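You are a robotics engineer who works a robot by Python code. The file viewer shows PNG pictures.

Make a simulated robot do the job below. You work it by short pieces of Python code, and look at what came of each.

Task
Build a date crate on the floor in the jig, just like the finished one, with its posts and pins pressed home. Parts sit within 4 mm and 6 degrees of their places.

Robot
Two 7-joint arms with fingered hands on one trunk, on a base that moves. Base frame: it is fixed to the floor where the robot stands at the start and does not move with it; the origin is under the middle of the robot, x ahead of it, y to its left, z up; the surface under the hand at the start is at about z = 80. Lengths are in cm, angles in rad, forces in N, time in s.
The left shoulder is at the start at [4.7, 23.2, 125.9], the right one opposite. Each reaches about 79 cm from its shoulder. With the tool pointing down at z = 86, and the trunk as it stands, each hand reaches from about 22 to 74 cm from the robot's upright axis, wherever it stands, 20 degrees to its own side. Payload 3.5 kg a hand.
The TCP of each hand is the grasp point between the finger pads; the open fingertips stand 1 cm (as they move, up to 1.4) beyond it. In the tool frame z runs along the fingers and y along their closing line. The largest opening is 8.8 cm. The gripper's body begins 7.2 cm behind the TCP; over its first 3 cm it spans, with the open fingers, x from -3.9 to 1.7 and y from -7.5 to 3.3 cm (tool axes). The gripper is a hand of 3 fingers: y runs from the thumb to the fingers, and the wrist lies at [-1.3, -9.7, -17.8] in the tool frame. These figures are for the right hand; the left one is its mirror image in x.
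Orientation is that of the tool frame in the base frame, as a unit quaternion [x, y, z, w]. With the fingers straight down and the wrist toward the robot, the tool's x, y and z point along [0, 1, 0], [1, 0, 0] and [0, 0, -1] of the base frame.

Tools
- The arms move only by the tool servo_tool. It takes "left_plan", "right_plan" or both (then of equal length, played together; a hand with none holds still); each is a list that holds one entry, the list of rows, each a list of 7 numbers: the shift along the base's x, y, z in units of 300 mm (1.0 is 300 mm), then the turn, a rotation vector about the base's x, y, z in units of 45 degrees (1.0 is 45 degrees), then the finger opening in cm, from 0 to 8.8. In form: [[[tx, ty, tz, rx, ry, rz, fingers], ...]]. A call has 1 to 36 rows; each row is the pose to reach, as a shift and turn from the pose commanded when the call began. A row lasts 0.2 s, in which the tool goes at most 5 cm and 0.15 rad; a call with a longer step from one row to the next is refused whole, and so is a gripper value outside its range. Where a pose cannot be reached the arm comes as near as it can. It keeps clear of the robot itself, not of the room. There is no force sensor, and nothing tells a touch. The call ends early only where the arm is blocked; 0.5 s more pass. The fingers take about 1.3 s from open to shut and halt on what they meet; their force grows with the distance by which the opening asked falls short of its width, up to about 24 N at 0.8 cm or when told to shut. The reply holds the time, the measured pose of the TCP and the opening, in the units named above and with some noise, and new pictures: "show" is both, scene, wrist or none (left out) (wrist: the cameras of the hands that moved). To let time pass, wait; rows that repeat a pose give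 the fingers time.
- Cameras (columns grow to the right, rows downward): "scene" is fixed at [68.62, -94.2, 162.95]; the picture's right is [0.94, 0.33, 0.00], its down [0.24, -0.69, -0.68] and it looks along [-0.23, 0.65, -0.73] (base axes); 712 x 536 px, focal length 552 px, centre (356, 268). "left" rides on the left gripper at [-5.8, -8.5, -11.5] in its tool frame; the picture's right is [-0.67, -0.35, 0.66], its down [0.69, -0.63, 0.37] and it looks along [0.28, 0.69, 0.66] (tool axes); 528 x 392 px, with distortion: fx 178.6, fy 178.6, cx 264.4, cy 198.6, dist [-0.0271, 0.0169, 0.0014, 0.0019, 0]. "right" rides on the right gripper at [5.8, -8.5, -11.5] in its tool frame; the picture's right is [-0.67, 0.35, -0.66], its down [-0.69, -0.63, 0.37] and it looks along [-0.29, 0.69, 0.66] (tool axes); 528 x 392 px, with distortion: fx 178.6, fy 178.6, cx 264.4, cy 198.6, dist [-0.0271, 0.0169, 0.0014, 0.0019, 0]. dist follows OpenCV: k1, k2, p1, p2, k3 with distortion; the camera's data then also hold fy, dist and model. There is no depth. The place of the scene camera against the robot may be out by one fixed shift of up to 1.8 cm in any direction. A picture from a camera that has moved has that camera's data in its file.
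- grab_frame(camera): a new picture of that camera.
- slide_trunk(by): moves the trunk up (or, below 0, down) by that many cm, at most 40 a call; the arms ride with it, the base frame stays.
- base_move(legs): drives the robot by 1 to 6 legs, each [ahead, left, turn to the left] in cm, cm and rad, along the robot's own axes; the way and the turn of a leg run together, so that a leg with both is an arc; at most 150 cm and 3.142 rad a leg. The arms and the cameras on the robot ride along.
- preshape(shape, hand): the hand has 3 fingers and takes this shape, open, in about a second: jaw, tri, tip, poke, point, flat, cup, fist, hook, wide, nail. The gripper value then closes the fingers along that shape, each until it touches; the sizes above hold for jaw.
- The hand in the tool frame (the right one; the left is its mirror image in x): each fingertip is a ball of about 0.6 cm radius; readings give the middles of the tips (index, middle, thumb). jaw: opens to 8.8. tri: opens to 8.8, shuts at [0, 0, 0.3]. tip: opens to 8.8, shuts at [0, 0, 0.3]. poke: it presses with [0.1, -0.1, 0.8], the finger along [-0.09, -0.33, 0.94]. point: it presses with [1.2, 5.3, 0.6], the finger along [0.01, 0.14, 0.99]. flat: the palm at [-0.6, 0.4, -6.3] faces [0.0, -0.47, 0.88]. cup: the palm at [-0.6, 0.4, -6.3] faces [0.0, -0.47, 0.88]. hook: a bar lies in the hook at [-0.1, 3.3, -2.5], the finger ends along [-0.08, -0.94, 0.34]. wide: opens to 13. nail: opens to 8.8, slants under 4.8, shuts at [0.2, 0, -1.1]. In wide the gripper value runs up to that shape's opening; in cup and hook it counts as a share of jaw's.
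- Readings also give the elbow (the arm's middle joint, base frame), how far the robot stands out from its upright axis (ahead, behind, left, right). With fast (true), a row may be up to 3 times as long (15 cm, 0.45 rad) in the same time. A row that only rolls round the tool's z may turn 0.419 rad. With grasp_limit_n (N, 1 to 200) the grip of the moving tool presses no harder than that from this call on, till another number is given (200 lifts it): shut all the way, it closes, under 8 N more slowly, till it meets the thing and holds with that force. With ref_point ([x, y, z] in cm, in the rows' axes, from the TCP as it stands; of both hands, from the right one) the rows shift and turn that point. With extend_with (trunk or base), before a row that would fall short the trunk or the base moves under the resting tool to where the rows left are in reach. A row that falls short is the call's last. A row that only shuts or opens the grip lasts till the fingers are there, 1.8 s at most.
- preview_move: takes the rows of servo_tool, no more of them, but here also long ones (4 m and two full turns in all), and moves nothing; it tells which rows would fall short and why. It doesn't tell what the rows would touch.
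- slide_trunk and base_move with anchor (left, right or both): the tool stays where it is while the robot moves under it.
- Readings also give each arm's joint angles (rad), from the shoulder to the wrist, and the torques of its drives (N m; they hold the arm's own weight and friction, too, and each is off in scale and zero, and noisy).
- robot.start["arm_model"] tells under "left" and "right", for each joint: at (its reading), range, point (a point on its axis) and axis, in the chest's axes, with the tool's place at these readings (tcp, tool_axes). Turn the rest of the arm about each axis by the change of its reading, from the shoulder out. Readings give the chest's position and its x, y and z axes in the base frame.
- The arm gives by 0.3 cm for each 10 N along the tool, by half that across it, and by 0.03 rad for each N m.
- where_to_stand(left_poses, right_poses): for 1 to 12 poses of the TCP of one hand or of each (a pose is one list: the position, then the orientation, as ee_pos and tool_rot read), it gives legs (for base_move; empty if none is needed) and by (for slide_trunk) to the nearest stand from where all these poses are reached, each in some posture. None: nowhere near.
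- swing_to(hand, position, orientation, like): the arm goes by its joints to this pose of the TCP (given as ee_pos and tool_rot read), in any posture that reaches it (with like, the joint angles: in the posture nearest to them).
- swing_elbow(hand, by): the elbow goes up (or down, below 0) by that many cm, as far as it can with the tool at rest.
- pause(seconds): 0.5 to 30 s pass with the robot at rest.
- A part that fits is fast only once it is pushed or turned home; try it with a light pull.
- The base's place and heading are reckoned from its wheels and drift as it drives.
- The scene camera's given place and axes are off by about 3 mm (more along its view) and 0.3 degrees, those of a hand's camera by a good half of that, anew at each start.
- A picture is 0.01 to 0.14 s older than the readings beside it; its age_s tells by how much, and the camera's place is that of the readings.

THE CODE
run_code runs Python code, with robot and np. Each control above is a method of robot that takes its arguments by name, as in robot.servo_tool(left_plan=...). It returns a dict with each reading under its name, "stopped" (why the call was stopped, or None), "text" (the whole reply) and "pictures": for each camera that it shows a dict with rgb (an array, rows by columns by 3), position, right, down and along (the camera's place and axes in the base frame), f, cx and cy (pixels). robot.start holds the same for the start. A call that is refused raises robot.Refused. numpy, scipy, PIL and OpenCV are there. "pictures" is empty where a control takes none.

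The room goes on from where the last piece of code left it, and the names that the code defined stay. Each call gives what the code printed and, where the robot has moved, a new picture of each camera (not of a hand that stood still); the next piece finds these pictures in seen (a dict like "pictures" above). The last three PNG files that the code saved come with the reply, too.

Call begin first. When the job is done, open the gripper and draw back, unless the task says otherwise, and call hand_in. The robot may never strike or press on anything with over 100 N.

Request:
begin()

```text
The code runs in /workdir/runs/start0.
time_s: 0.0
left_ee_pos: [47.95, -3.28, 117.35]
left_tool_rot: [0.708, 0.707, 0.0, -0.001]
left_grip_width: 8.78
left_shape: jaw
left_fingertips: [[-0.55, 4.84, 0.22], [0.89, 5.0, 0.18], [-0.03, -5.01, 0.1]]
left_joint angles: [2.059, 0.627, -1.56, 1.728, 1.838, -1.569, 2.058]
left_joint torques: [12.23, 4.17, 5.56, -3.4, -0.34, -0.09, 0.2]
left_elbow: [31.48, 25.67, 139.76]
right_ee_pos: [35.3, -39.68, 107.56]
right_tool_rot: [0.707, 0.707, 0.0, -0.001]
right_grip_width: 8.75
right_shape: jaw
right_fingertips: [[0.49, 4.85, 0.13], [-0.86, 5.03, 0.32], [0.03, -4.98, 0.06]]
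right_joint angles: [-0.009, 2.531, -0.483, 2.34, 0.712, -0.145, 1.747]
right_joint torques: [4.73, 5.12, 1.27, -2.53, -0.06, 0.0, -0.09]
right_elbow: [6.79, -42.58, 146.82]
trunk travel left (down, up): [-30.9, 14.6]
robot x, y, heading: [-0.05, -0.06, 0.001]
stands out: [54.2, 23.0, 31.6, 49.7]
chest position: [-0.9, -0.11, 123.87]
chest axes: [[0.9982, 0.0001, -0.0599], [0.0, 1.0, 0.0013], [0.0599, -0.0013, 0.9982]]
at 0 s; pictures: scene, right, left
```

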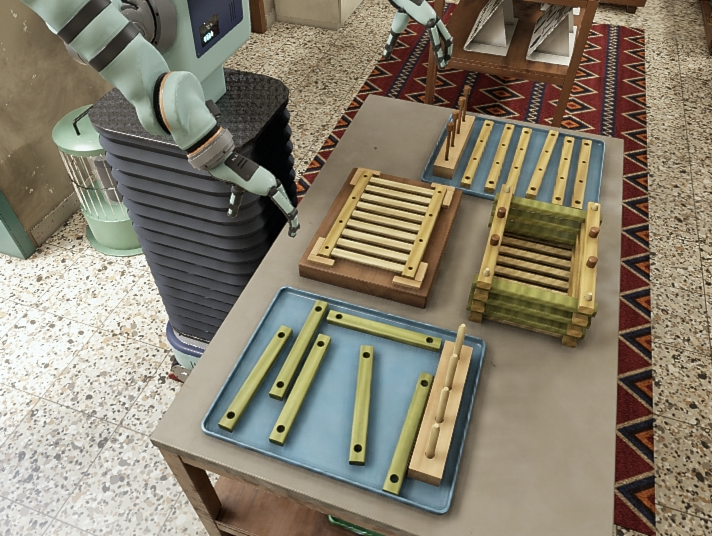

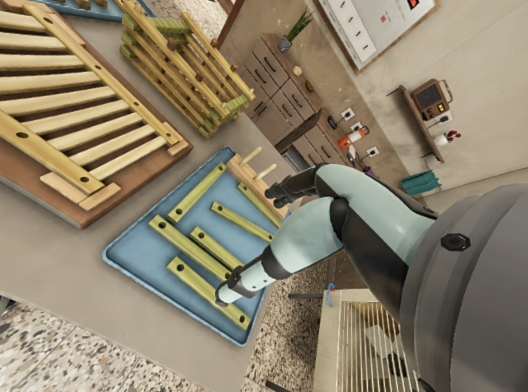

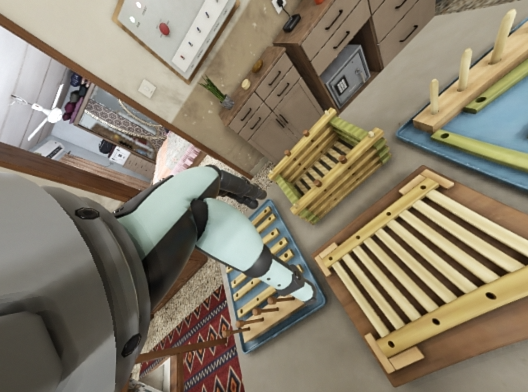

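```python
from PIL import Image
import cv2, json
print(robot.start.keys())
for k,v in robot.start.items():
    if k not in ('pictures','text','arm_model'): print(k,v)
print(robot.start['arm_model'])
P=robot.start['pictures']
for k,v in P.items():
    print(k,{a:b for a,b in v.items() if a!='rgb'})
def crop(p,box,s,name):
    im=Image.fromarray(p['rgb'] if isinstance(p,dict) else p).crop(box)
    im=im.resize((int(im.width*s),int(im.height*s)),Image.BICUBIC); im.save(name); return im
crop(P['scene'],(440,170,630,360),5,'a.png')
crop(P['scene'],(280,150,480,320),5,'b.png')
crop(P['scene'],(410,70,620,230),5,'c.png')
```

```text
dict_keys(['stopped', 'text', 'time_s', 'left_ee_pos', 'left_tool_rot', 'left_grip_width', 'left_shape', 'left_fingertips', 'left_joint angles', 'left_joint torques', 'left_elbow', 'right_ee_pos', 'right_tool_rot', 'right_grip_width', 'right_shape', 'right_fingertips', 'right_joint angles', 'right_joint torques', 'right_elbow', 'trunk travel left (down, up)', 'robot x, y, heading', 'stands out', 'chest position', 'chest axes', 'pictures', 'arm_model'])
stopped None
time_s 0.0
left_ee_pos [47.95, -3.28, 117.35]
left_tool_rot [0.708, 0.707, 0.0, -0.001]
left_grip_width 8.78
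left_shape jaw
left_fingertips [[-0.55, 4.84, 0.22], [0.89, 5.0, 0.18], [-0.03, -5.01, 0.1]]
left_joint angles [2.059, 0.627, -1.56, 1.728, 1.838, -1.569, 2.058]
left_joint torques [12.23, 4.17, 5.56, -3.4, -0.34, -0.09, 0.2]
left_elbow [31.48, 25.67, 139.76]
right_ee_pos [35.3, -39.68, 107.56]
right_tool_rot [0.707, 0.707, 0.0, -0.001]
right_grip_width 8.75
right_shape jaw
right_fingertips [[0.49, 4.85, 0.13], [-0.86, 5.03, 0.32], [0.03, -4.98, 0.06]]
right_joint angles [-0.009, 2.531, -0.483, 2.34, 0.712, -0.145, 1.747]
right_joint torques [4.73, 5.12, 1.27, -2.53, -0.06, 0.0, -0.09]
right_elbow [6.79, -42.58, 146.82]
trunk travel left (down, up) [-30.9, 14.6]
robot x, y, heading [-0.05, -0.06, 0.001]
stands out [54.2, 23.0, 31.6, 49.7]
chest position [-0.9, -0.11, 123.87]
chest axes [[0.9982, 0.0001, -0.0599], [0.0, 1.0, 0.0013], [0.0599, -0.0013, 0.9982]]
{'left': {'at': [2.05896, 0.62692, -1.56102, 1.72805, 1.83836, -1.56818, 2.05862], 'range': [[-1.15192, 2.96706], [-0.40143, 2.56563], [-2.56563, 2.56563], [0.03491, 2.51327], [-2.86234, 2.86234], [-2.86234, 2.86234], [-3.00197, 3.00197]], 'point': [[3.78, 17.46, -0.47], [5.53, 23.34, 2.32], [13.08, 24.93, 7.02], [31.5, 25.89, 17.63], [35.33, 17.11, 17.18], [38.15, -1.7, 13.18], [41.72, -1.71, 8.99]], 'axis': [[0.0005, -0.9557, -0.2943], [-0.4707, -0.2599, 0.8431], [-0.8354, -0.1761, -0.5207], [0.4735, 0.2505, -0.8444], [-0.1449, 0.9678, 0.2059], [-0.9064, 0.4059, -0.1167], [-0.6491, 0.0015, 0.7607]], 'slides': [False, False, False, False, False, False, False], 'tcp': [48.9, -3.0, -3.98], 'tool_axes': [[0.0003, 1.0, -0.0017], [0.9982, -0.0002, 0.0606], [0.0606, -0.0017, -0.9982]]}, 'right': {'at': [-0.00925, 2.53055, -0.48346, 2.34014, 0.71192, -0.14451, 1.74777], 'range': [[-1.15192, 2.96706], [-0.40143, 2.56563],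 [-2.56563, 2.56563], [0.03491, 2.51327], [-2.86234, 2.86234], [-2.86234, 2.86234], [-3.00197, 3.00197]], 'point': [[3.78, -17.14, -0.43], [3.76, -23.88, -0.42], [3.8, -29.05, 6.99], [6.43, -42.23, 23.48], [13.98, -43.07, 17.63], [26.25, -40.68, 2.74], [29.83, -40.68, -1.44]], 'axis': [[-0.0007, -0.955, 0.2968], [-1.0, 0.0028, 0.0068], [0.004, -0.5727, 0.8198], [0.4703, 0.7245, 0.5038], [0.6312, 0.1228, -0.7658], [0.9729, 0.1528, 0.1733], [0.6496, -0.0008, -0.7603]], 'slides': [False, False, False, False, False, False, False], 'tcp': [37.01, -39.43, -14.42], 'tool_axes': [[-0.0002, 1.0, -0.0012], [0.9981, 0.0002, 0.0613], [0.0613, -0.0012, -0.9981]]}}
scene {'position': array([ 68.62, -94.2 , 162.95]), 'right': array([0.9443, 0.3292, 0.    ]), 'down': array([ 0.2401, -0.6888, -0.684 ]), 'along': array([-0.2252,  0.6459, -0.7294]), 'f': 552.1, 'cx': 356.0, 'cy': 268.0, 'age_s': 0.105}
right {'position': array([ 26.82, -33.76, 119.09]), 'right': array([ 0.3485, -0.6717,  0.6537]), 'down': array([-0.63  , -0.6842, -0.3672]), 'along': array([ 0.6939, -0.2839, -0.6618]), 'f': 178.6, 'cx': 264.4, 'cy': 198.6, 'fy': 178.6, 'dist': array([-0.0271,  0.0169,  0.0014,  0.0019,  0.    ]), 'model': 'radial', 'age_s': 0.108}
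left {'position': array([ 39.29,  -9.15, 128.88]), 'right': array([-0.3509, -0.6696, -0.6546]), 'down': array([-0.6296,  0.6862, -0.3644]), 'along': array([ 0.6932,  0.2843, -0.6623]), 'f': 178.6, 'cx': 264.4, 'cy': 198.6, 'fy': 178.6, 'dist': array([-0.0271,  0.0169,  0.0014,  0.0019,  0.    ]), 'model': 'radial', 'age_s': 0.124}
at 0 s; pictures: a.png, b.png, c.png
```

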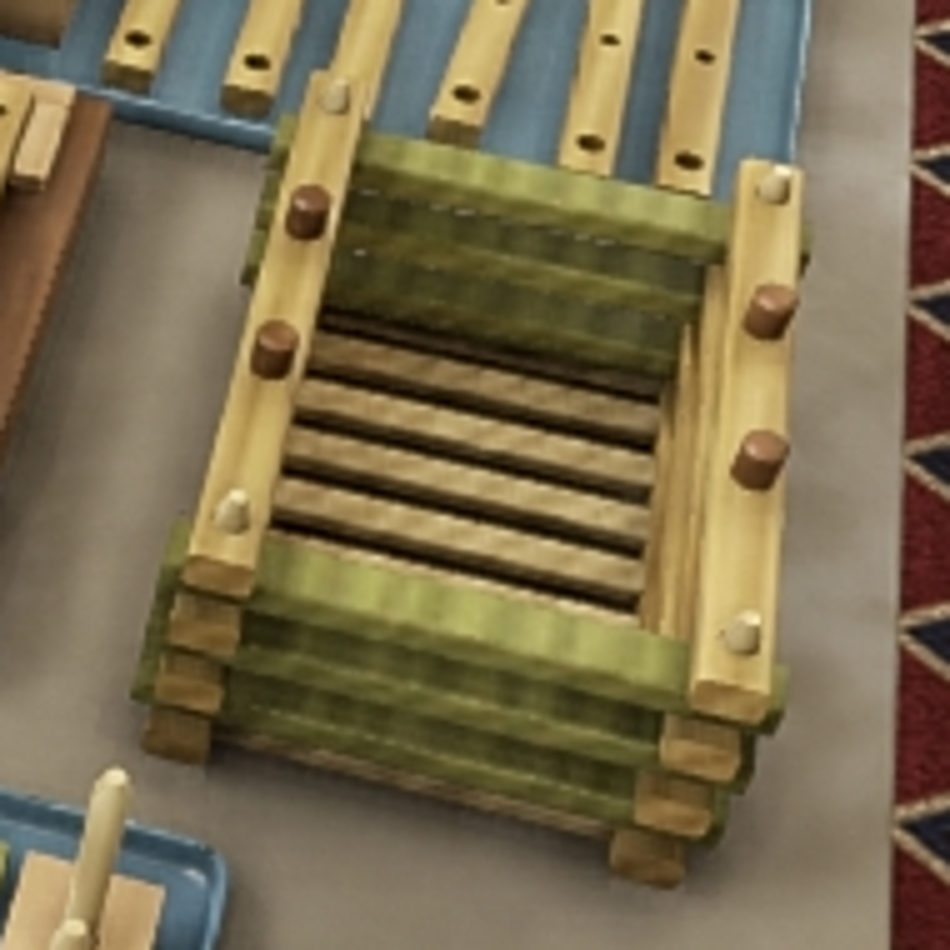

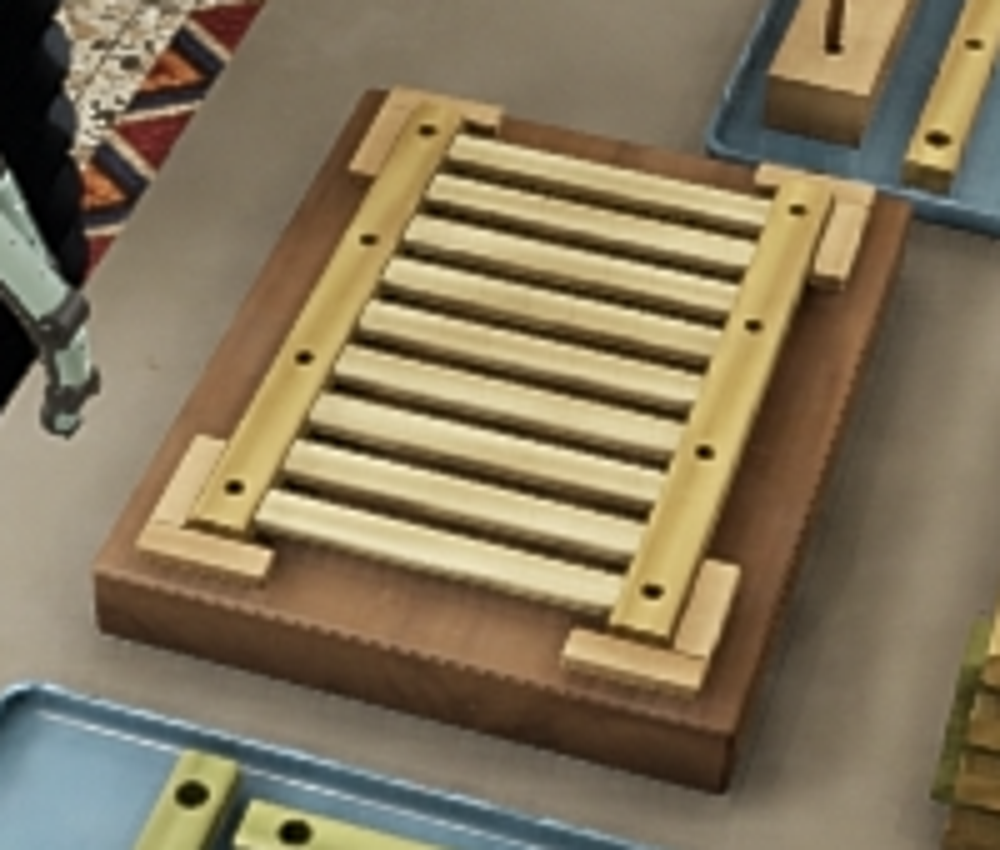

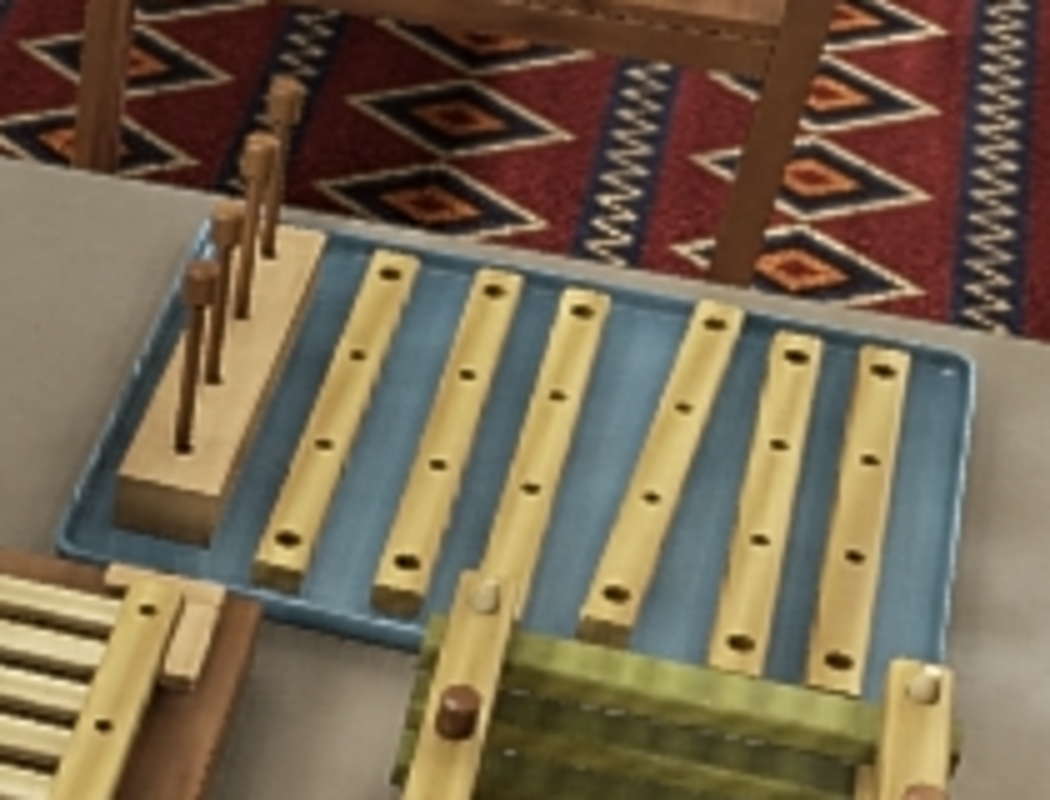

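```python
crop(P['scene'],(190,275,500,525),3.6,'a.png')
crop(P['left'],(240,80,420,250),5.5,'b.png')
crop(P['right'],(90,0,290,160),5,'c.png')
import os; print(os.listdir('.'))
```

```text
['now.json', '.link', '.new', 'a.png', '.mark', 'c.png', '.shown', 'printed.txt', 'pics', 'b.png']
at 0 s; pictures: a.png, b.png, c.png
```

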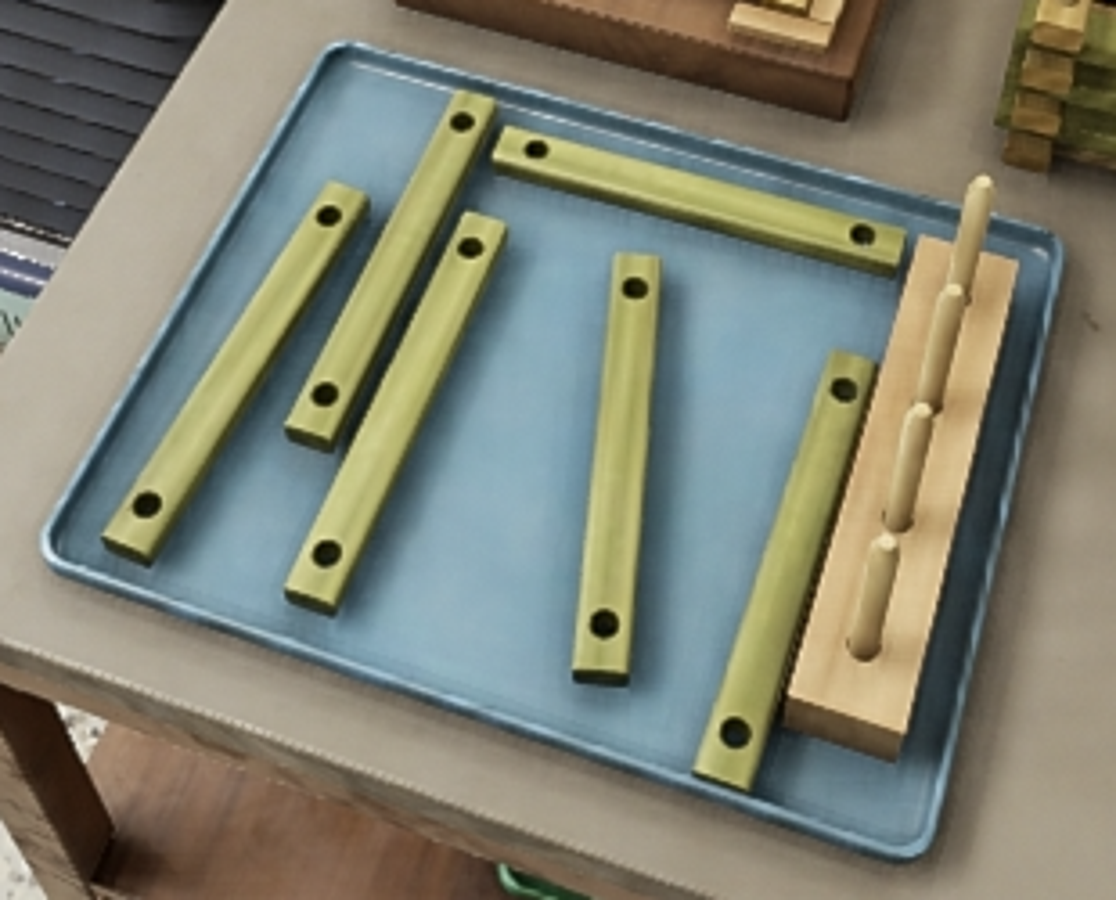

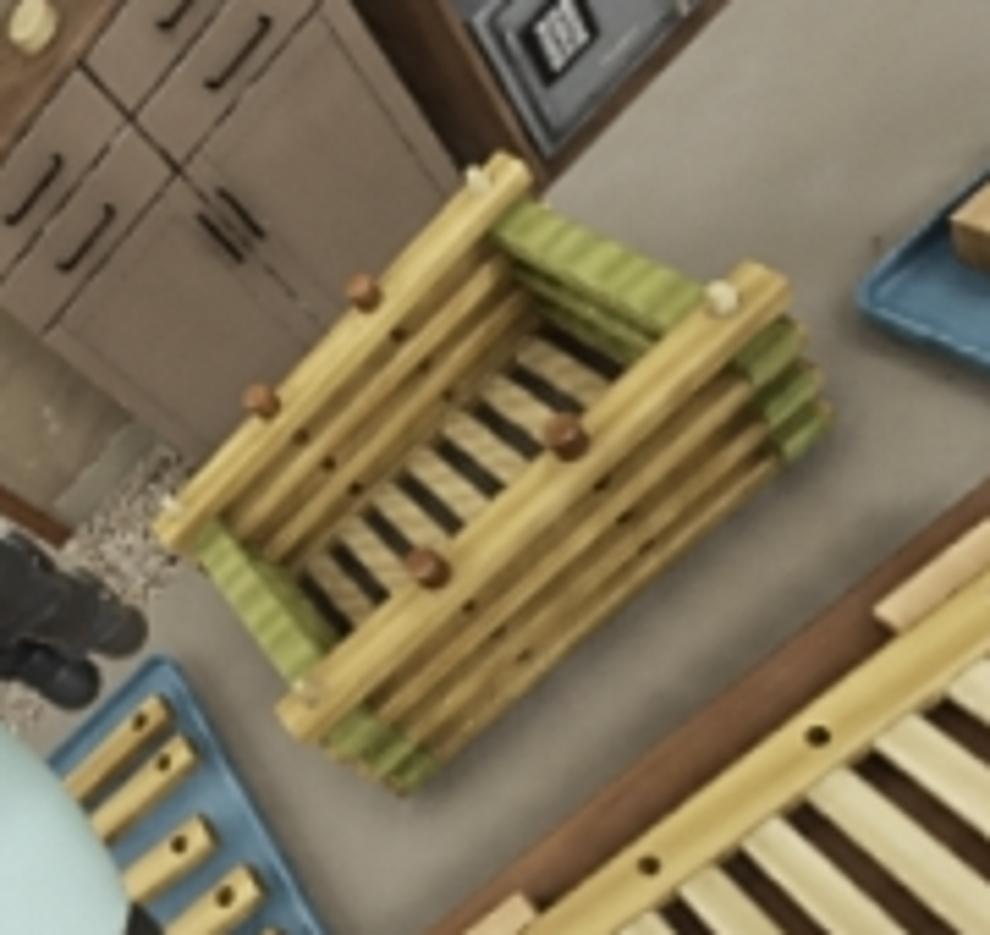

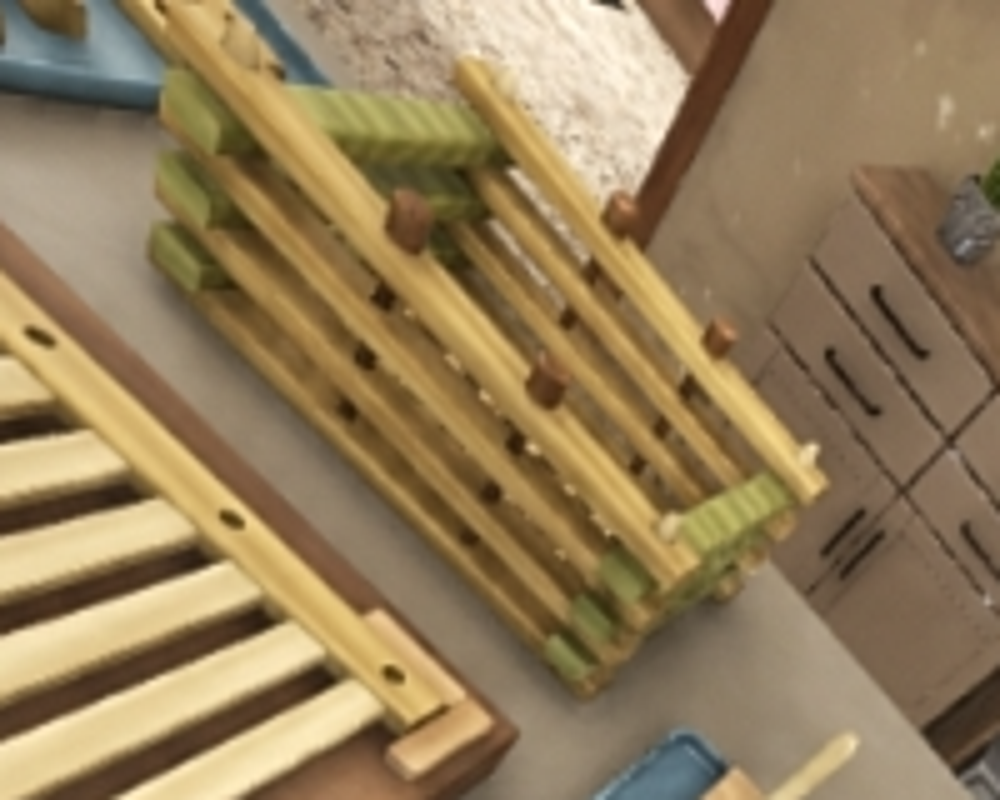

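```python
from scipy.spatial.transform import Rotation as Rot
from scipy.optimize import least_squares
from PIL import ImageDraw
import time, pickle
np.set_printoptions(precision=2,suppress=True,linewidth=160)
def camR(p): return np.array([p['right'],p['down'],p['along']],float)
def Kof(p): return np.array([[p['f'],0,p['cx']],[0,p.get('fy',p['f']),p['cy']],[0,0,1.]])
def proj(p,X):
    X=np.asarray(X,float); one=X.ndim==1; X=X.reshape(-1,3)
    c=(X-np.array(p['position']))@camR(p).T
    x=c[:,0]/c[:,2]; y=c[:,1]/c[:,2]
    if 'dist' in p:
        k1,k2,p1,p2,k3=p['dist']; r2=x*x+y*y; s=1+k1*r2+k2*r2*r2+k3*r2**3
        x,y=x*s+2*p1*x*y+p2*(r2+2*x*x), y*s+p1*(r2+2*y*y)+2*p2*x*y
    u=np.stack([p['f']*x+p['cx'],p.get('fy',p['f'])*y+p['cy']],1)
    return u[0] if one else u
def ray(p,uv):
    x0=(uv[0]-p['cx'])/p['f']; y0=(uv[1]-p['cy'])/p.get('fy',p['f']); x,y=x0,y0
    if 'dist' in p:
        k1,k2,p1,p2,k3=p['dist']
        for _ in range(40):
            r2=x*x+y*y; s=1+k1*r2+k2*r2*r2+k3*r2**3
            xn=(x0-(2*p1*x*y+p2*(r2+2*x*x)))/s; yn=(y0-(p1*(r2+2*y*y)+2*p2*x*y))/s
            x,y=0.5*(x+xn),0.5*(y+yn)
    d=camR(p).T@np.array([x,y,1.]); return d/np.linalg.norm(d)
def onz(p,uv,z):
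    d=ray(p,uv); o=np.array(p['position']); return o+d*(z-o[2])/d[2]
def tri(obs):
    A=np.zeros((3,3)); b=np.zeros(3)
    for p,uv in obs:
        d=ray(p,uv); M=np.eye(3)-np.outer(d,d); A+=M; b+=M@np.array(p['position'])
    X=np.linalg.solve(A,b)
    return X,[np.round(proj(p,X)-np.array(uv),1) for p,uv in obs]
S0=P['scene'];L0=P['left'];R0=P['right']
def c2(x,y,box,s): return (box[0]+x/s-0.5,box[1]+y/s-0.5)
sb=(280,150)
hs=[c2(x,y,sb,5) for x,y in [(428,130),(369,239),(304,357),(234,487),(797,209),(753,325),(705,452),(652,591)]]
print(tri([(S0,hs[5]),(R0,c2(39,337,(90,0),5)),]))
print(tri([(S0,hs[6]),(R0,c2(39,337,(90,0),5)),]))
print(tri([(S0,hs[6]),(R0,c2(231,518,(90,0),5)),(L0,c2(819,736,(240,80),5.5))]))
print(tri([(S0,hs[5]),(R0,c2(39,337,(90,0),5)),(L0,c2(649,865,(240,80),5.5))]))
for h in hs: print(onz(S0,h,84.5))
crop(P['left'],(300,150,528,392),4,'b.png')
crop(P['right'],(0,0,280,360),3,'c.png')
```

```text
(array([54.42, -5.34, 85.49]), [array([ 0.6, -1.3]), array([0.7, 2.1])])
(array([54.07, -7.38, 83.5 ]), [array([  5.3, -14. ]), array([ 8.8, 20.4])])
(array([ 54.32, -13.71,  85.68]), [array([-0.2, -1.7]), array([1.5, 2.7]), array([-1.3,  0.2])])
(array([54.29, -5.74, 85.77]), [array([-0.3, -1.3]), array([2.1, 2.8]), array([-0.9,  0.3])])
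[36.74  3.64 84.5 ]
[36.77 -4.67 84.5 ]
[ 36.76 -12.91  84.5 ]
[ 36.81 -21.19  84.5 ]
[54.18  3.62 84.5 ]
[54.22 -4.66 84.5 ]
[ 54.26 -12.95  84.5 ]
[ 54.29 -21.2   84.5 ]
at 0 s; pictures: b.png, c.png
```

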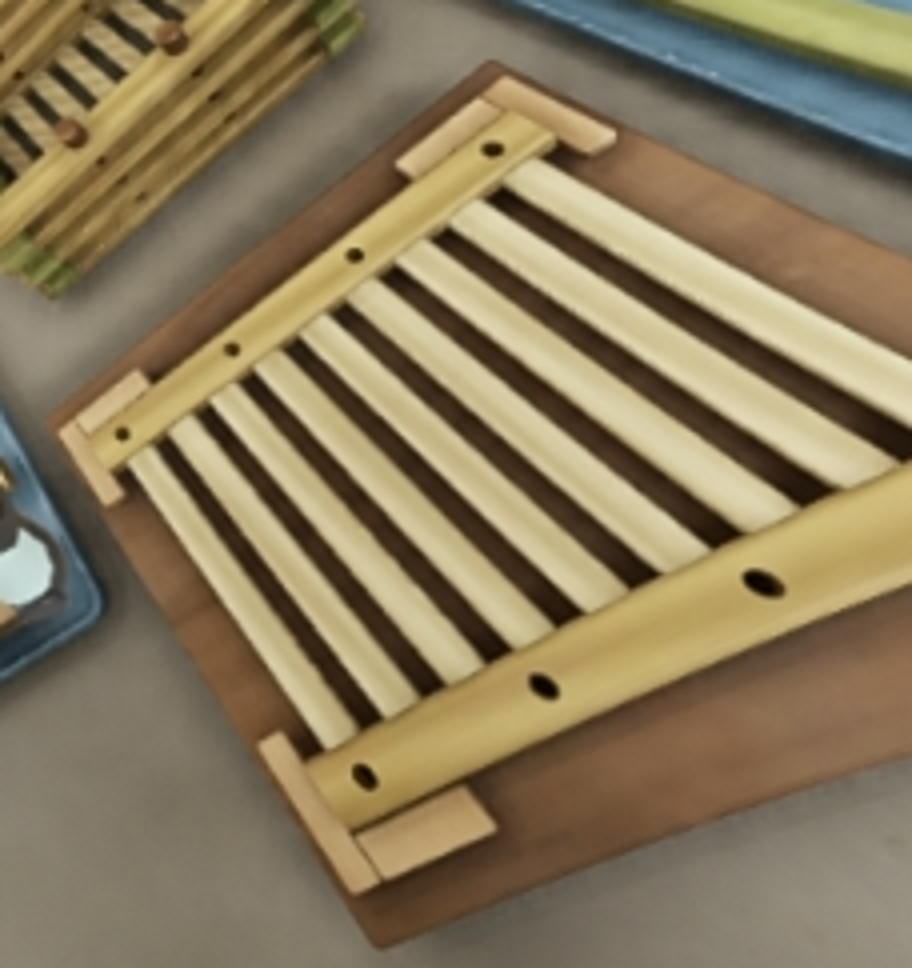

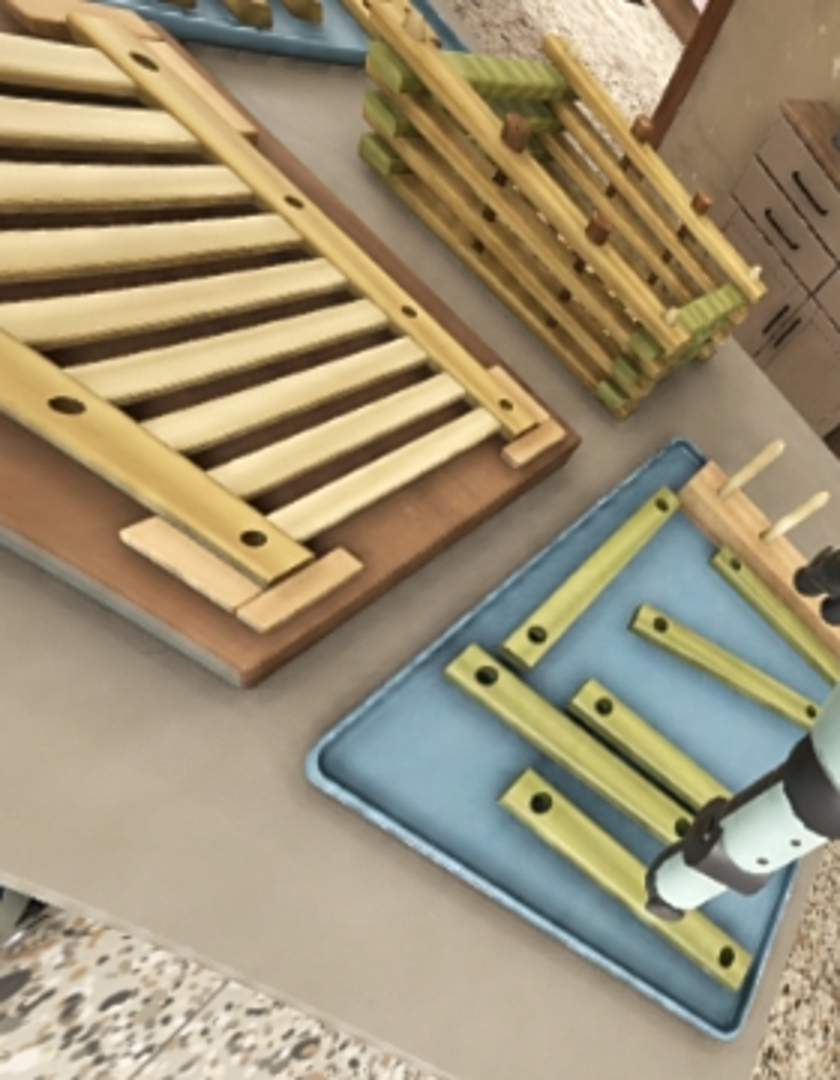

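```python
rs=[robot.pause(seconds=0.5) for _ in range(6)]
for r in rs: print(r['left_ee_pos'],r['left_tool_rot'],r['right_ee_pos'],r['right_tool_rot'],r['robot x, y, heading'],r['right_grip_width'])
g=[robot.grab_frame(camera='left') for _ in range(4)]
for r in g:
    p=r['pictures']['left']; print(p['position'],np.array(p['along'])*100,r.get('left_ee_pos'),r.get('time_s'))
print(g[0].keys()); print(g[0]['text'])
print(np.std([r['pictures']['left']['rgb'].astype(float) for r in g],axis=0).mean())
```

```text
[47.92, -3.27, 117.34] [0.708, 0.707, -0.001, -0.002] [35.26, -39.7, 107.57] [0.707, 0.707, 0.0, -0.001] [-0.05, -0.06, 0.001] 8.75
[47.91, -3.3, 117.36] [0.708, 0.707, 0.0, -0.001] [35.27, -39.7, 107.58] [0.707, 0.707, 0.0, -0.001] [-0.05, -0.06, 0.001] 8.75
[47.91, -3.3, 117.36] [0.708, 0.707, 0.0, -0.001] [35.27, -39.69, 107.58] [0.707, 0.707, 0.0, -0.001] [-0.05, -0.06, 0.001] 8.75
[47.92, -3.3, 117.36] [0.708, 0.707, 0.0, -0.001] [35.27, -39.69, 107.58] [0.707, 0.707, 0.0, -0.001] [-0.05, -0.06, 0.001] 8.75
[47.92, -3.3, 117.36] [0.708, 0.707, 0.0, -0.001] [35.27, -39.69, 107.58] [0.707, 0.707, 0.0, -0.001] [-0.05, -0.06, 0.001] 8.75
[47.92, -3.3, 117.36] [0.708, 0.707, 0.0, -0.001] [35.27, -39.69, 107.58] [0.707, 0.707, 0.0, -0.001] [-0.05, -0.06, 0.001] 8.75
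[ 39.27  -9.19 128.9 ] [ 69.24  28.5  -66.28] None None
[ 39.27  -9.19 128.9 ] [ 69.24  28.5  -66.28] None None
[ 39.27  -9.19 128.9 ] [ 69.24  28.5  -66.28] None None
[ 39.27  -9.19 128.9 ] [ 69.24  28.5  -66.28] None None
dict_keys(['stopped', 'text', 'taken', 'pictures'])
taken
6.136094168558527
at 3 s; pictures: scene
```

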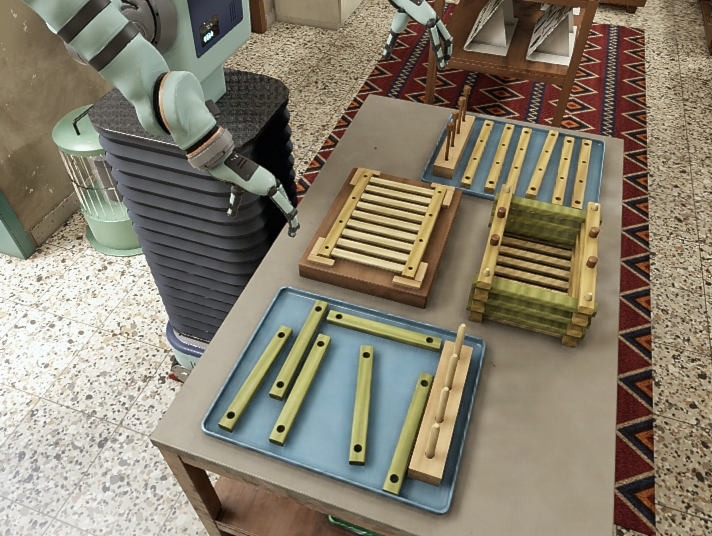

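```python
RD=np.array([[0,1,0],[1,0,0],[0,0,-1.]]).T   # columns: tool x,y,z in base
def Rz(d): return Rot.from_euler('z',d,degrees=True).as_matrix()
def Rx(d): return Rot.from_euler('x',d,degrees=True).as_matrix()
def Ry(d): return Rot.from_euler('y',d,degrees=True).as_matrix()
def ori(yaw): return Rz(yaw)@RD
last=rs[-1]
CMD={h:dict(p=np.array(last[h+'_ee_pos'],float),R=Rot.from_quat(last[h+'_tool_rot']).as_matrix(),g=8.8) for h in('left','right')}
def meas(h,r=None):
    r=r or last
    return np.array(r[h+'_ee_pos'],float),Rot.from_quat(r[h+'_tool_rot']).as_matrix()
def resync(h):
    p,R=meas(h); CMD[h]['p']=p; CMD[h]['R']=R
def rows_for(h,wps,step=2.5,rstep=0.12,hold=0):
    c=CMD[h]; p0,R0=c['p'],c['R']; p,R,g=p0,R0,c['g']; rows=[]
    for w in wps:
        pn=np.array(w.get('p',p),float); Rn=w.get('R',R); gn=w.get('g',g)
        rv=Rot.from_matrix(Rn@R.T).as_rotvec()
        n=max(1,int(np.ceil(np.linalg.norm(pn-p)/w.get('step',step)-1e-6)),int(np.ceil(np.linalg.norm(rv)/rstep-1e-6)),w.get('n',1))
        for i in range(1,n+1):
            s=i/n; pi=p+(pn-p)*s; Ri=Rot.from_rotvec(rv*s).as_matrix()@R
            rows.append((pi,Ri,g+(gn-g)*s))
        p,R,g=pn,Rn,gn
    rows+= [rows[-1]]*hold
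    return rows
def torow(c,r):
    return [float(x) for x in (r[0]-c['p'])/30.]+[float(x) for x in Rot.from_matrix(r[1]@c['R'].T).as_rotvec()/(np.pi/4)]+[float(r[2])]
def play(h,rows,verbose=True,**kw):
    global last
    for i in range(0,len(rows),36):
        ch=rows[i:i+36]; c=CMD[h]
        r=robot.servo_tool(**{h+'_plan':[[torow(c,x) for x in ch]]},**kw); last=r
        c['p'],c['R'],c['g']=ch[-1][0].copy(),ch[-1][1].copy(),ch[-1][2]
        if r['stopped']:
            print('STOPPED',r['stopped']); print(r['text']); resync(h); break
    if verbose: rep(h)
    return r
def rep(h):
    p,R=meas(h); c=CMD[h]
    print(h,'at',p,'err',p-c['p'],'rot err deg',np.degrees(Rot.from_matrix(R@c['R'].T).as_rotvec()),'grip',last[h+'_grip_width'],'t',last['time_s'])
def go(h,p=None,R=None,g=None,step=2.5,rstep=0.12,hold=0,n=1,verbose=True,**kw):
    w={'n':n}
    if p is not None:w['p']=p
    if R is not None:w['R']=R
    if g is not None:w['g']=g
    return play(h,rows_for(h,[w],step,rstep,hold),verbose,**kw)
def preview(h,wps):
    rows=rows_for(h,wps,step=1e3,rstep=0.6)
    r=robot.preview_move(**{h+'_plan':[[torow(CMD[h],x) for x in rows]]}); return r['text']
def snap(cam,n=4):
    ps=[robot.grab_frame(camera=cam)['pictures'][cam] for _ in range(n)]
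    p=dict(ps[-1]); p['f32']=np.mean([q['rgb'].astype(np.float32) for q in ps],0); p['rgb']=np.clip(p['f32']+.5,0,255).astype(np.uint8)
    for k in('position','right','down','along'): p[k]=np.mean([q[k] for q in ps],0)
    p['cam']=cam
    if cam!='scene': p['tcp'],p['R']=meas(cam)
    return p
def wait(s=0.5):
    global last
    last=robot.pause(seconds=s); return last
SC0=snap('scene',12)
crop(SC0,(410,70,620,230),5,'c.png')
print(preview('left',[dict(p=[42,0,105]),dict(p=[38,15,103]),dict(p=[50,20,103])]))
print(preview('right',[dict(p=[54,3,105],R=ori(0))]))
print(preview('right',[dict(p=[45,3,100],R=ori(90))]))
print(preview('right',[dict(p=[45,-21,100],R=ori(90))]))
print(preview('right',[dict(p=[45,-21,100],R=ori(-90))]))
```

```text
every row is in reach
left fingertips at the last pose, as now bent (base frame): [[54.7, 19.6, 102.7], [54.8, 21.0, 102.6], [44.8, 20.1, 102.8]]
right hand would fall short: row 1 (row 1: the arm would meet the other arm; short by 10.2 cm and 0.0 rad; the last pose is in reach with the trunk moved by 10.0 cm; with extend_with the robot looks for a place from which the rows are in reach)
right fingertips at the last pose, as now bent (base frame): [[58.8, 3.6, 104.7], [58.9, 2.2, 104.6], [48.9, 3.1, 104.8]]
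right hand would fall short: row 3 (row 3: the arm would meet the other arm; short by 1.4 cm and 0.052 rad; the last pose is in reach with the trunk moved by 5.0 cm; with extend_with the robot looks for a place from which the rows are in reach)
right fingertips at the last pose, as now bent (base frame): [[44.4, 8.0, 99.7], [45.8, 8.1, 99.6], [44.9, -1.9, 99.8]]
every row is in reach
right fingertips at the last pose, as now bent (base frame): [[44.4, -16.0, 99.7], [45.8, -15.9, 99.6], [44.9, -25.9, 99.8]]
right hand would fall short: row 3 (row 3: joint 3, 7 at its end (1 is at the shoulder); short by 0.8 cm and 0.07 rad; another posture of the arm reaches the last pose; with extend_with the robot looks for a place from which the rows are in reach)
right fingertips at the last pose, as now bent (base frame): [[45.4, -25.8, 99.7], [44.0, -25.9, 99.6], [44.9, -15.9, 99.8]]
at 3 s; pictures: scene, c.png
```

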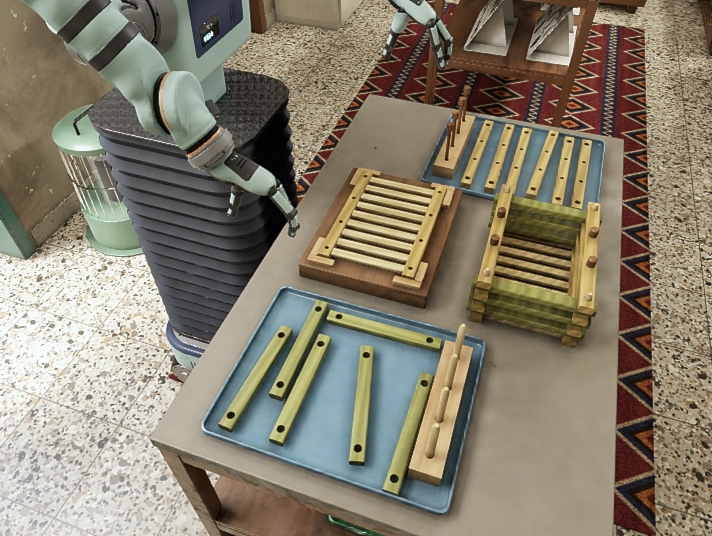

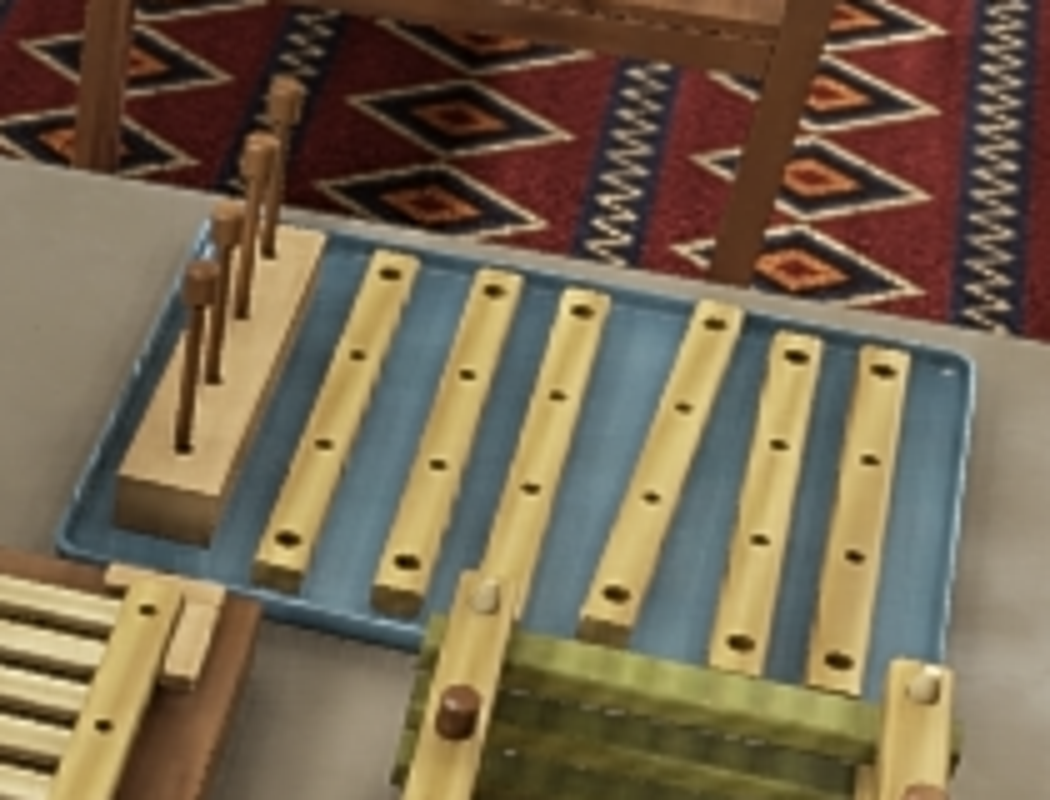

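```python
VL=[]
for p,yaw in [([46,-6,102],0),([38,-13,102],0),([42,-4,102],-30),([45,6,102],-60),([45,8,102],-90)]:
    print(preview('left',[dict(p=p,R=ori(yaw))]).split('\n')[0])
    go('left',p,ori(yaw)); wait(0.5); VL.append(snap('left'))
def sheet(ps,name,s=1.0,cols=2):
    ims=[Image.fromarray(p['rgb'] if isinstance(p,dict) else np.asarray(p)) for p in ps]
    w=int(max(i.width for i in ims)*s); h=int(max(i.height for i in ims)*s); rows=(len(ims)+cols-1)//cols
    S=Image.new('RGB',(w*cols,h*rows))
    for k,i in enumerate(ims): S.paste(i.resize((int(i.width*s),int(i.height*s)),Image.BICUBIC),((k%cols)*w,(k//cols)*h))
    S.save(name)
sheet(VL[:4],'a.png',1.3)
print(last['text'])
```

```text
every row is in reach
left at [ 45.83  -5.63 101.98] err [-0.17  0.37 -0.02] rot err deg [ 0.08  0.08 -0.08] grip 8.78 t 5.5
every row is in reach
left at [ 37.77 -12.96 101.74] err [-0.23  0.04 -0.26] rot err deg [ 0.24  0.08 -0.08] grip 8.78 t 7.4
every row is in reach
left at [ 41.95  -3.65 101.68] err [-0.05  0.35 -0.32] rot err deg [-0.16  0.04  0.  ] grip 8.78 t 9.3
every row is in reach
left at [ 44.68   6.14 101.89] err [-0.32  0.14 -0.11] rot err deg [0.08 0.14 0.13] grip 8.78 t 12.0
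every row is in reach
left at [ 44.76   8.12 101.87] err [-0.24  0.12 -0.13] rot err deg [-0.23 -0.   -0.11] grip 8.78 t 13.9
time_s: 14.4
left_ee_pos: [44.74, 8.11, 101.87]
left_tool_rot: [1.0, 0.0, 0.001, 0.001]
left_grip_width: 8.78
left_shape: jaw
left_fingertips: [[-0.55, 4.84, 0.22], [0.89, 5.0, 0.18], [-0.03, -5.01, 0.1]]
left_joint angles: [1.482, 1.0, -1.499, 1.765, 2.279, -0.902, -0.508]
left_joint torques: [12.75, 3.24, 6.49, -1.11, 0.15, 0.28, 0.2]
left_elbow: [29.84, 40.54, 126.65]
right_ee_pos: [35.34, -39.75, 107.56]
right_tool_rot: [0.707, 0.707, 0.0, -0.001]
right_grip_width: 8.76
right_shape: jaw
right_fingertips: [[0.49, 4.85, 0.13], [-0.86, 5.03, 0.32], [0.03, -4.98, 0.06]]
right_joint angles: [-0.01, 2.531, -0.485, 2.339, 0.712, -0.141, 1.745]
right_joint torques: [4.36, 5.37, 1.43, -2.92, -0.02, 0.02, -0.12]
right_elbow: [6.75, -42.24, 146.99]
trunk travel left (down, up): [-30.9, 14.6]
robot x, y, heading: [-0.05, -0.06, 0.001]
stands out: [51.8, 23.0, 47.6, 49.6]
chest position: [-1.04, -0.02, 123.87]
chest axes: [[0.9982, 0.0, -0.0599], [0.0, 1.0, 0.0005], [0.0599, -0.0005, 0.9982]]
at 14 s; pictures: scene, left, a.png
```

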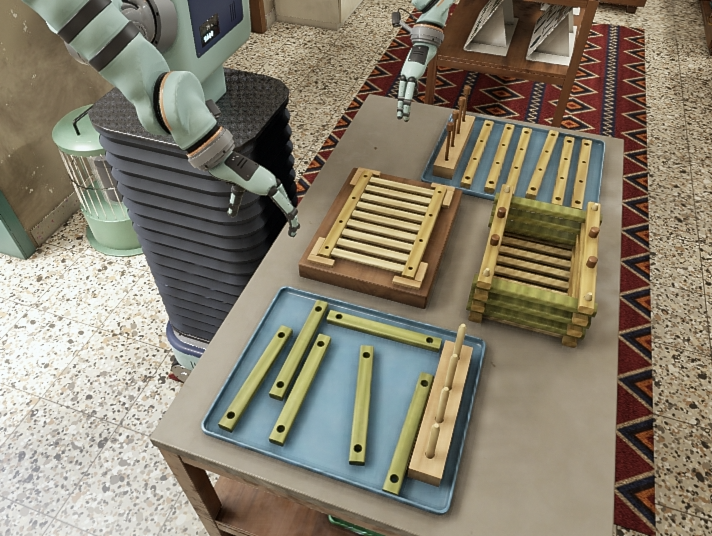

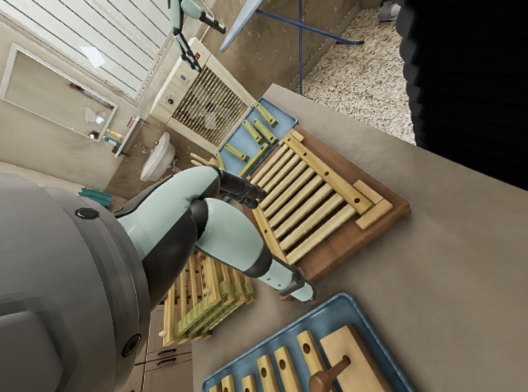

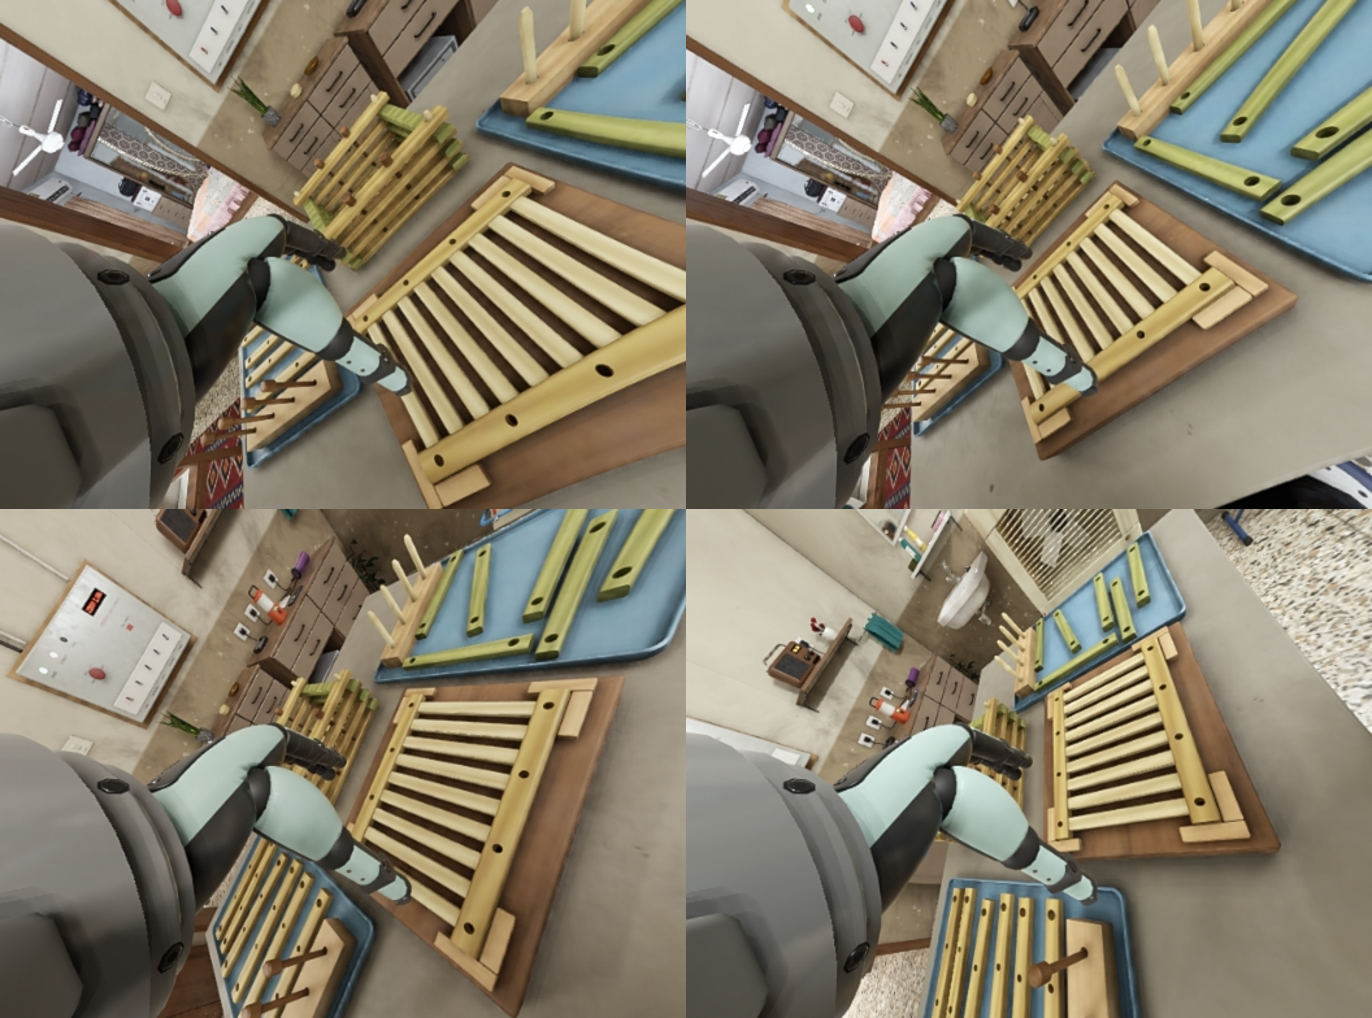

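```python
for p,yaw in [([50,14,106],-45),([58,20,104],0),([50,24,106],0),([58,32,104],-30),([56,38,104],-75),([36,24,106],0),([38,38,108],-20)]:
    t=preview('left',[dict(p=p,R=ori(yaw))]).split('\n')[0]; print(t)
    if 'every' not in t: continue
    go('left',p,ori(yaw)); wait(0.5); VL.append(snap('left'))
sheet(VL[5:11],'a.png',1.2)
```

```text
every row is in reach
left at [ 49.79  14.15 106.07] err [-0.21  0.15  0.07] rot err deg [-0.06 -0.15  0.03] grip 8.78 t 16.3
every row is in reach
left at [ 57.67  20.03 103.99] err [-0.33  0.03 -0.01] rot err deg [-0.41  0.08  0.32] grip 8.78 t 18.7
every row is in reach
left at [ 49.73  24.07 105.69] err [-0.27  0.07 -0.31] rot err deg [-0.32  0.    0.16] grip 8.78 t 20.5
every row is in reach
left at [ 57.77  32.09 103.9 ] err [-0.23  0.09 -0.1 ] rot err deg [0.1  0.06 0.41] grip 8.78 t 22.9
every row is in reach
left at [ 55.81  38.19 103.92] err [-0.19  0.19 -0.08] rot err deg [-0.36  0.07 -0.18] grip 8.78 t 25.1
left hand would fall short: row 3 (row 3: joint 4 at its end (1 is at the shoulder); short by 2.2 cm and 0.122 rad; another posture of the arm reaches the last pose; with extend_with the robot looks for a place from which the rows are in reach)
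every row is in reach
left at [ 37.97  38.12 107.58] err [-0.03  0.12 -0.42] rot err deg [-0.16  0.03  0.21] grip 8.78 t 28.5
at 29 s; pictures: scene, left, a.png
```

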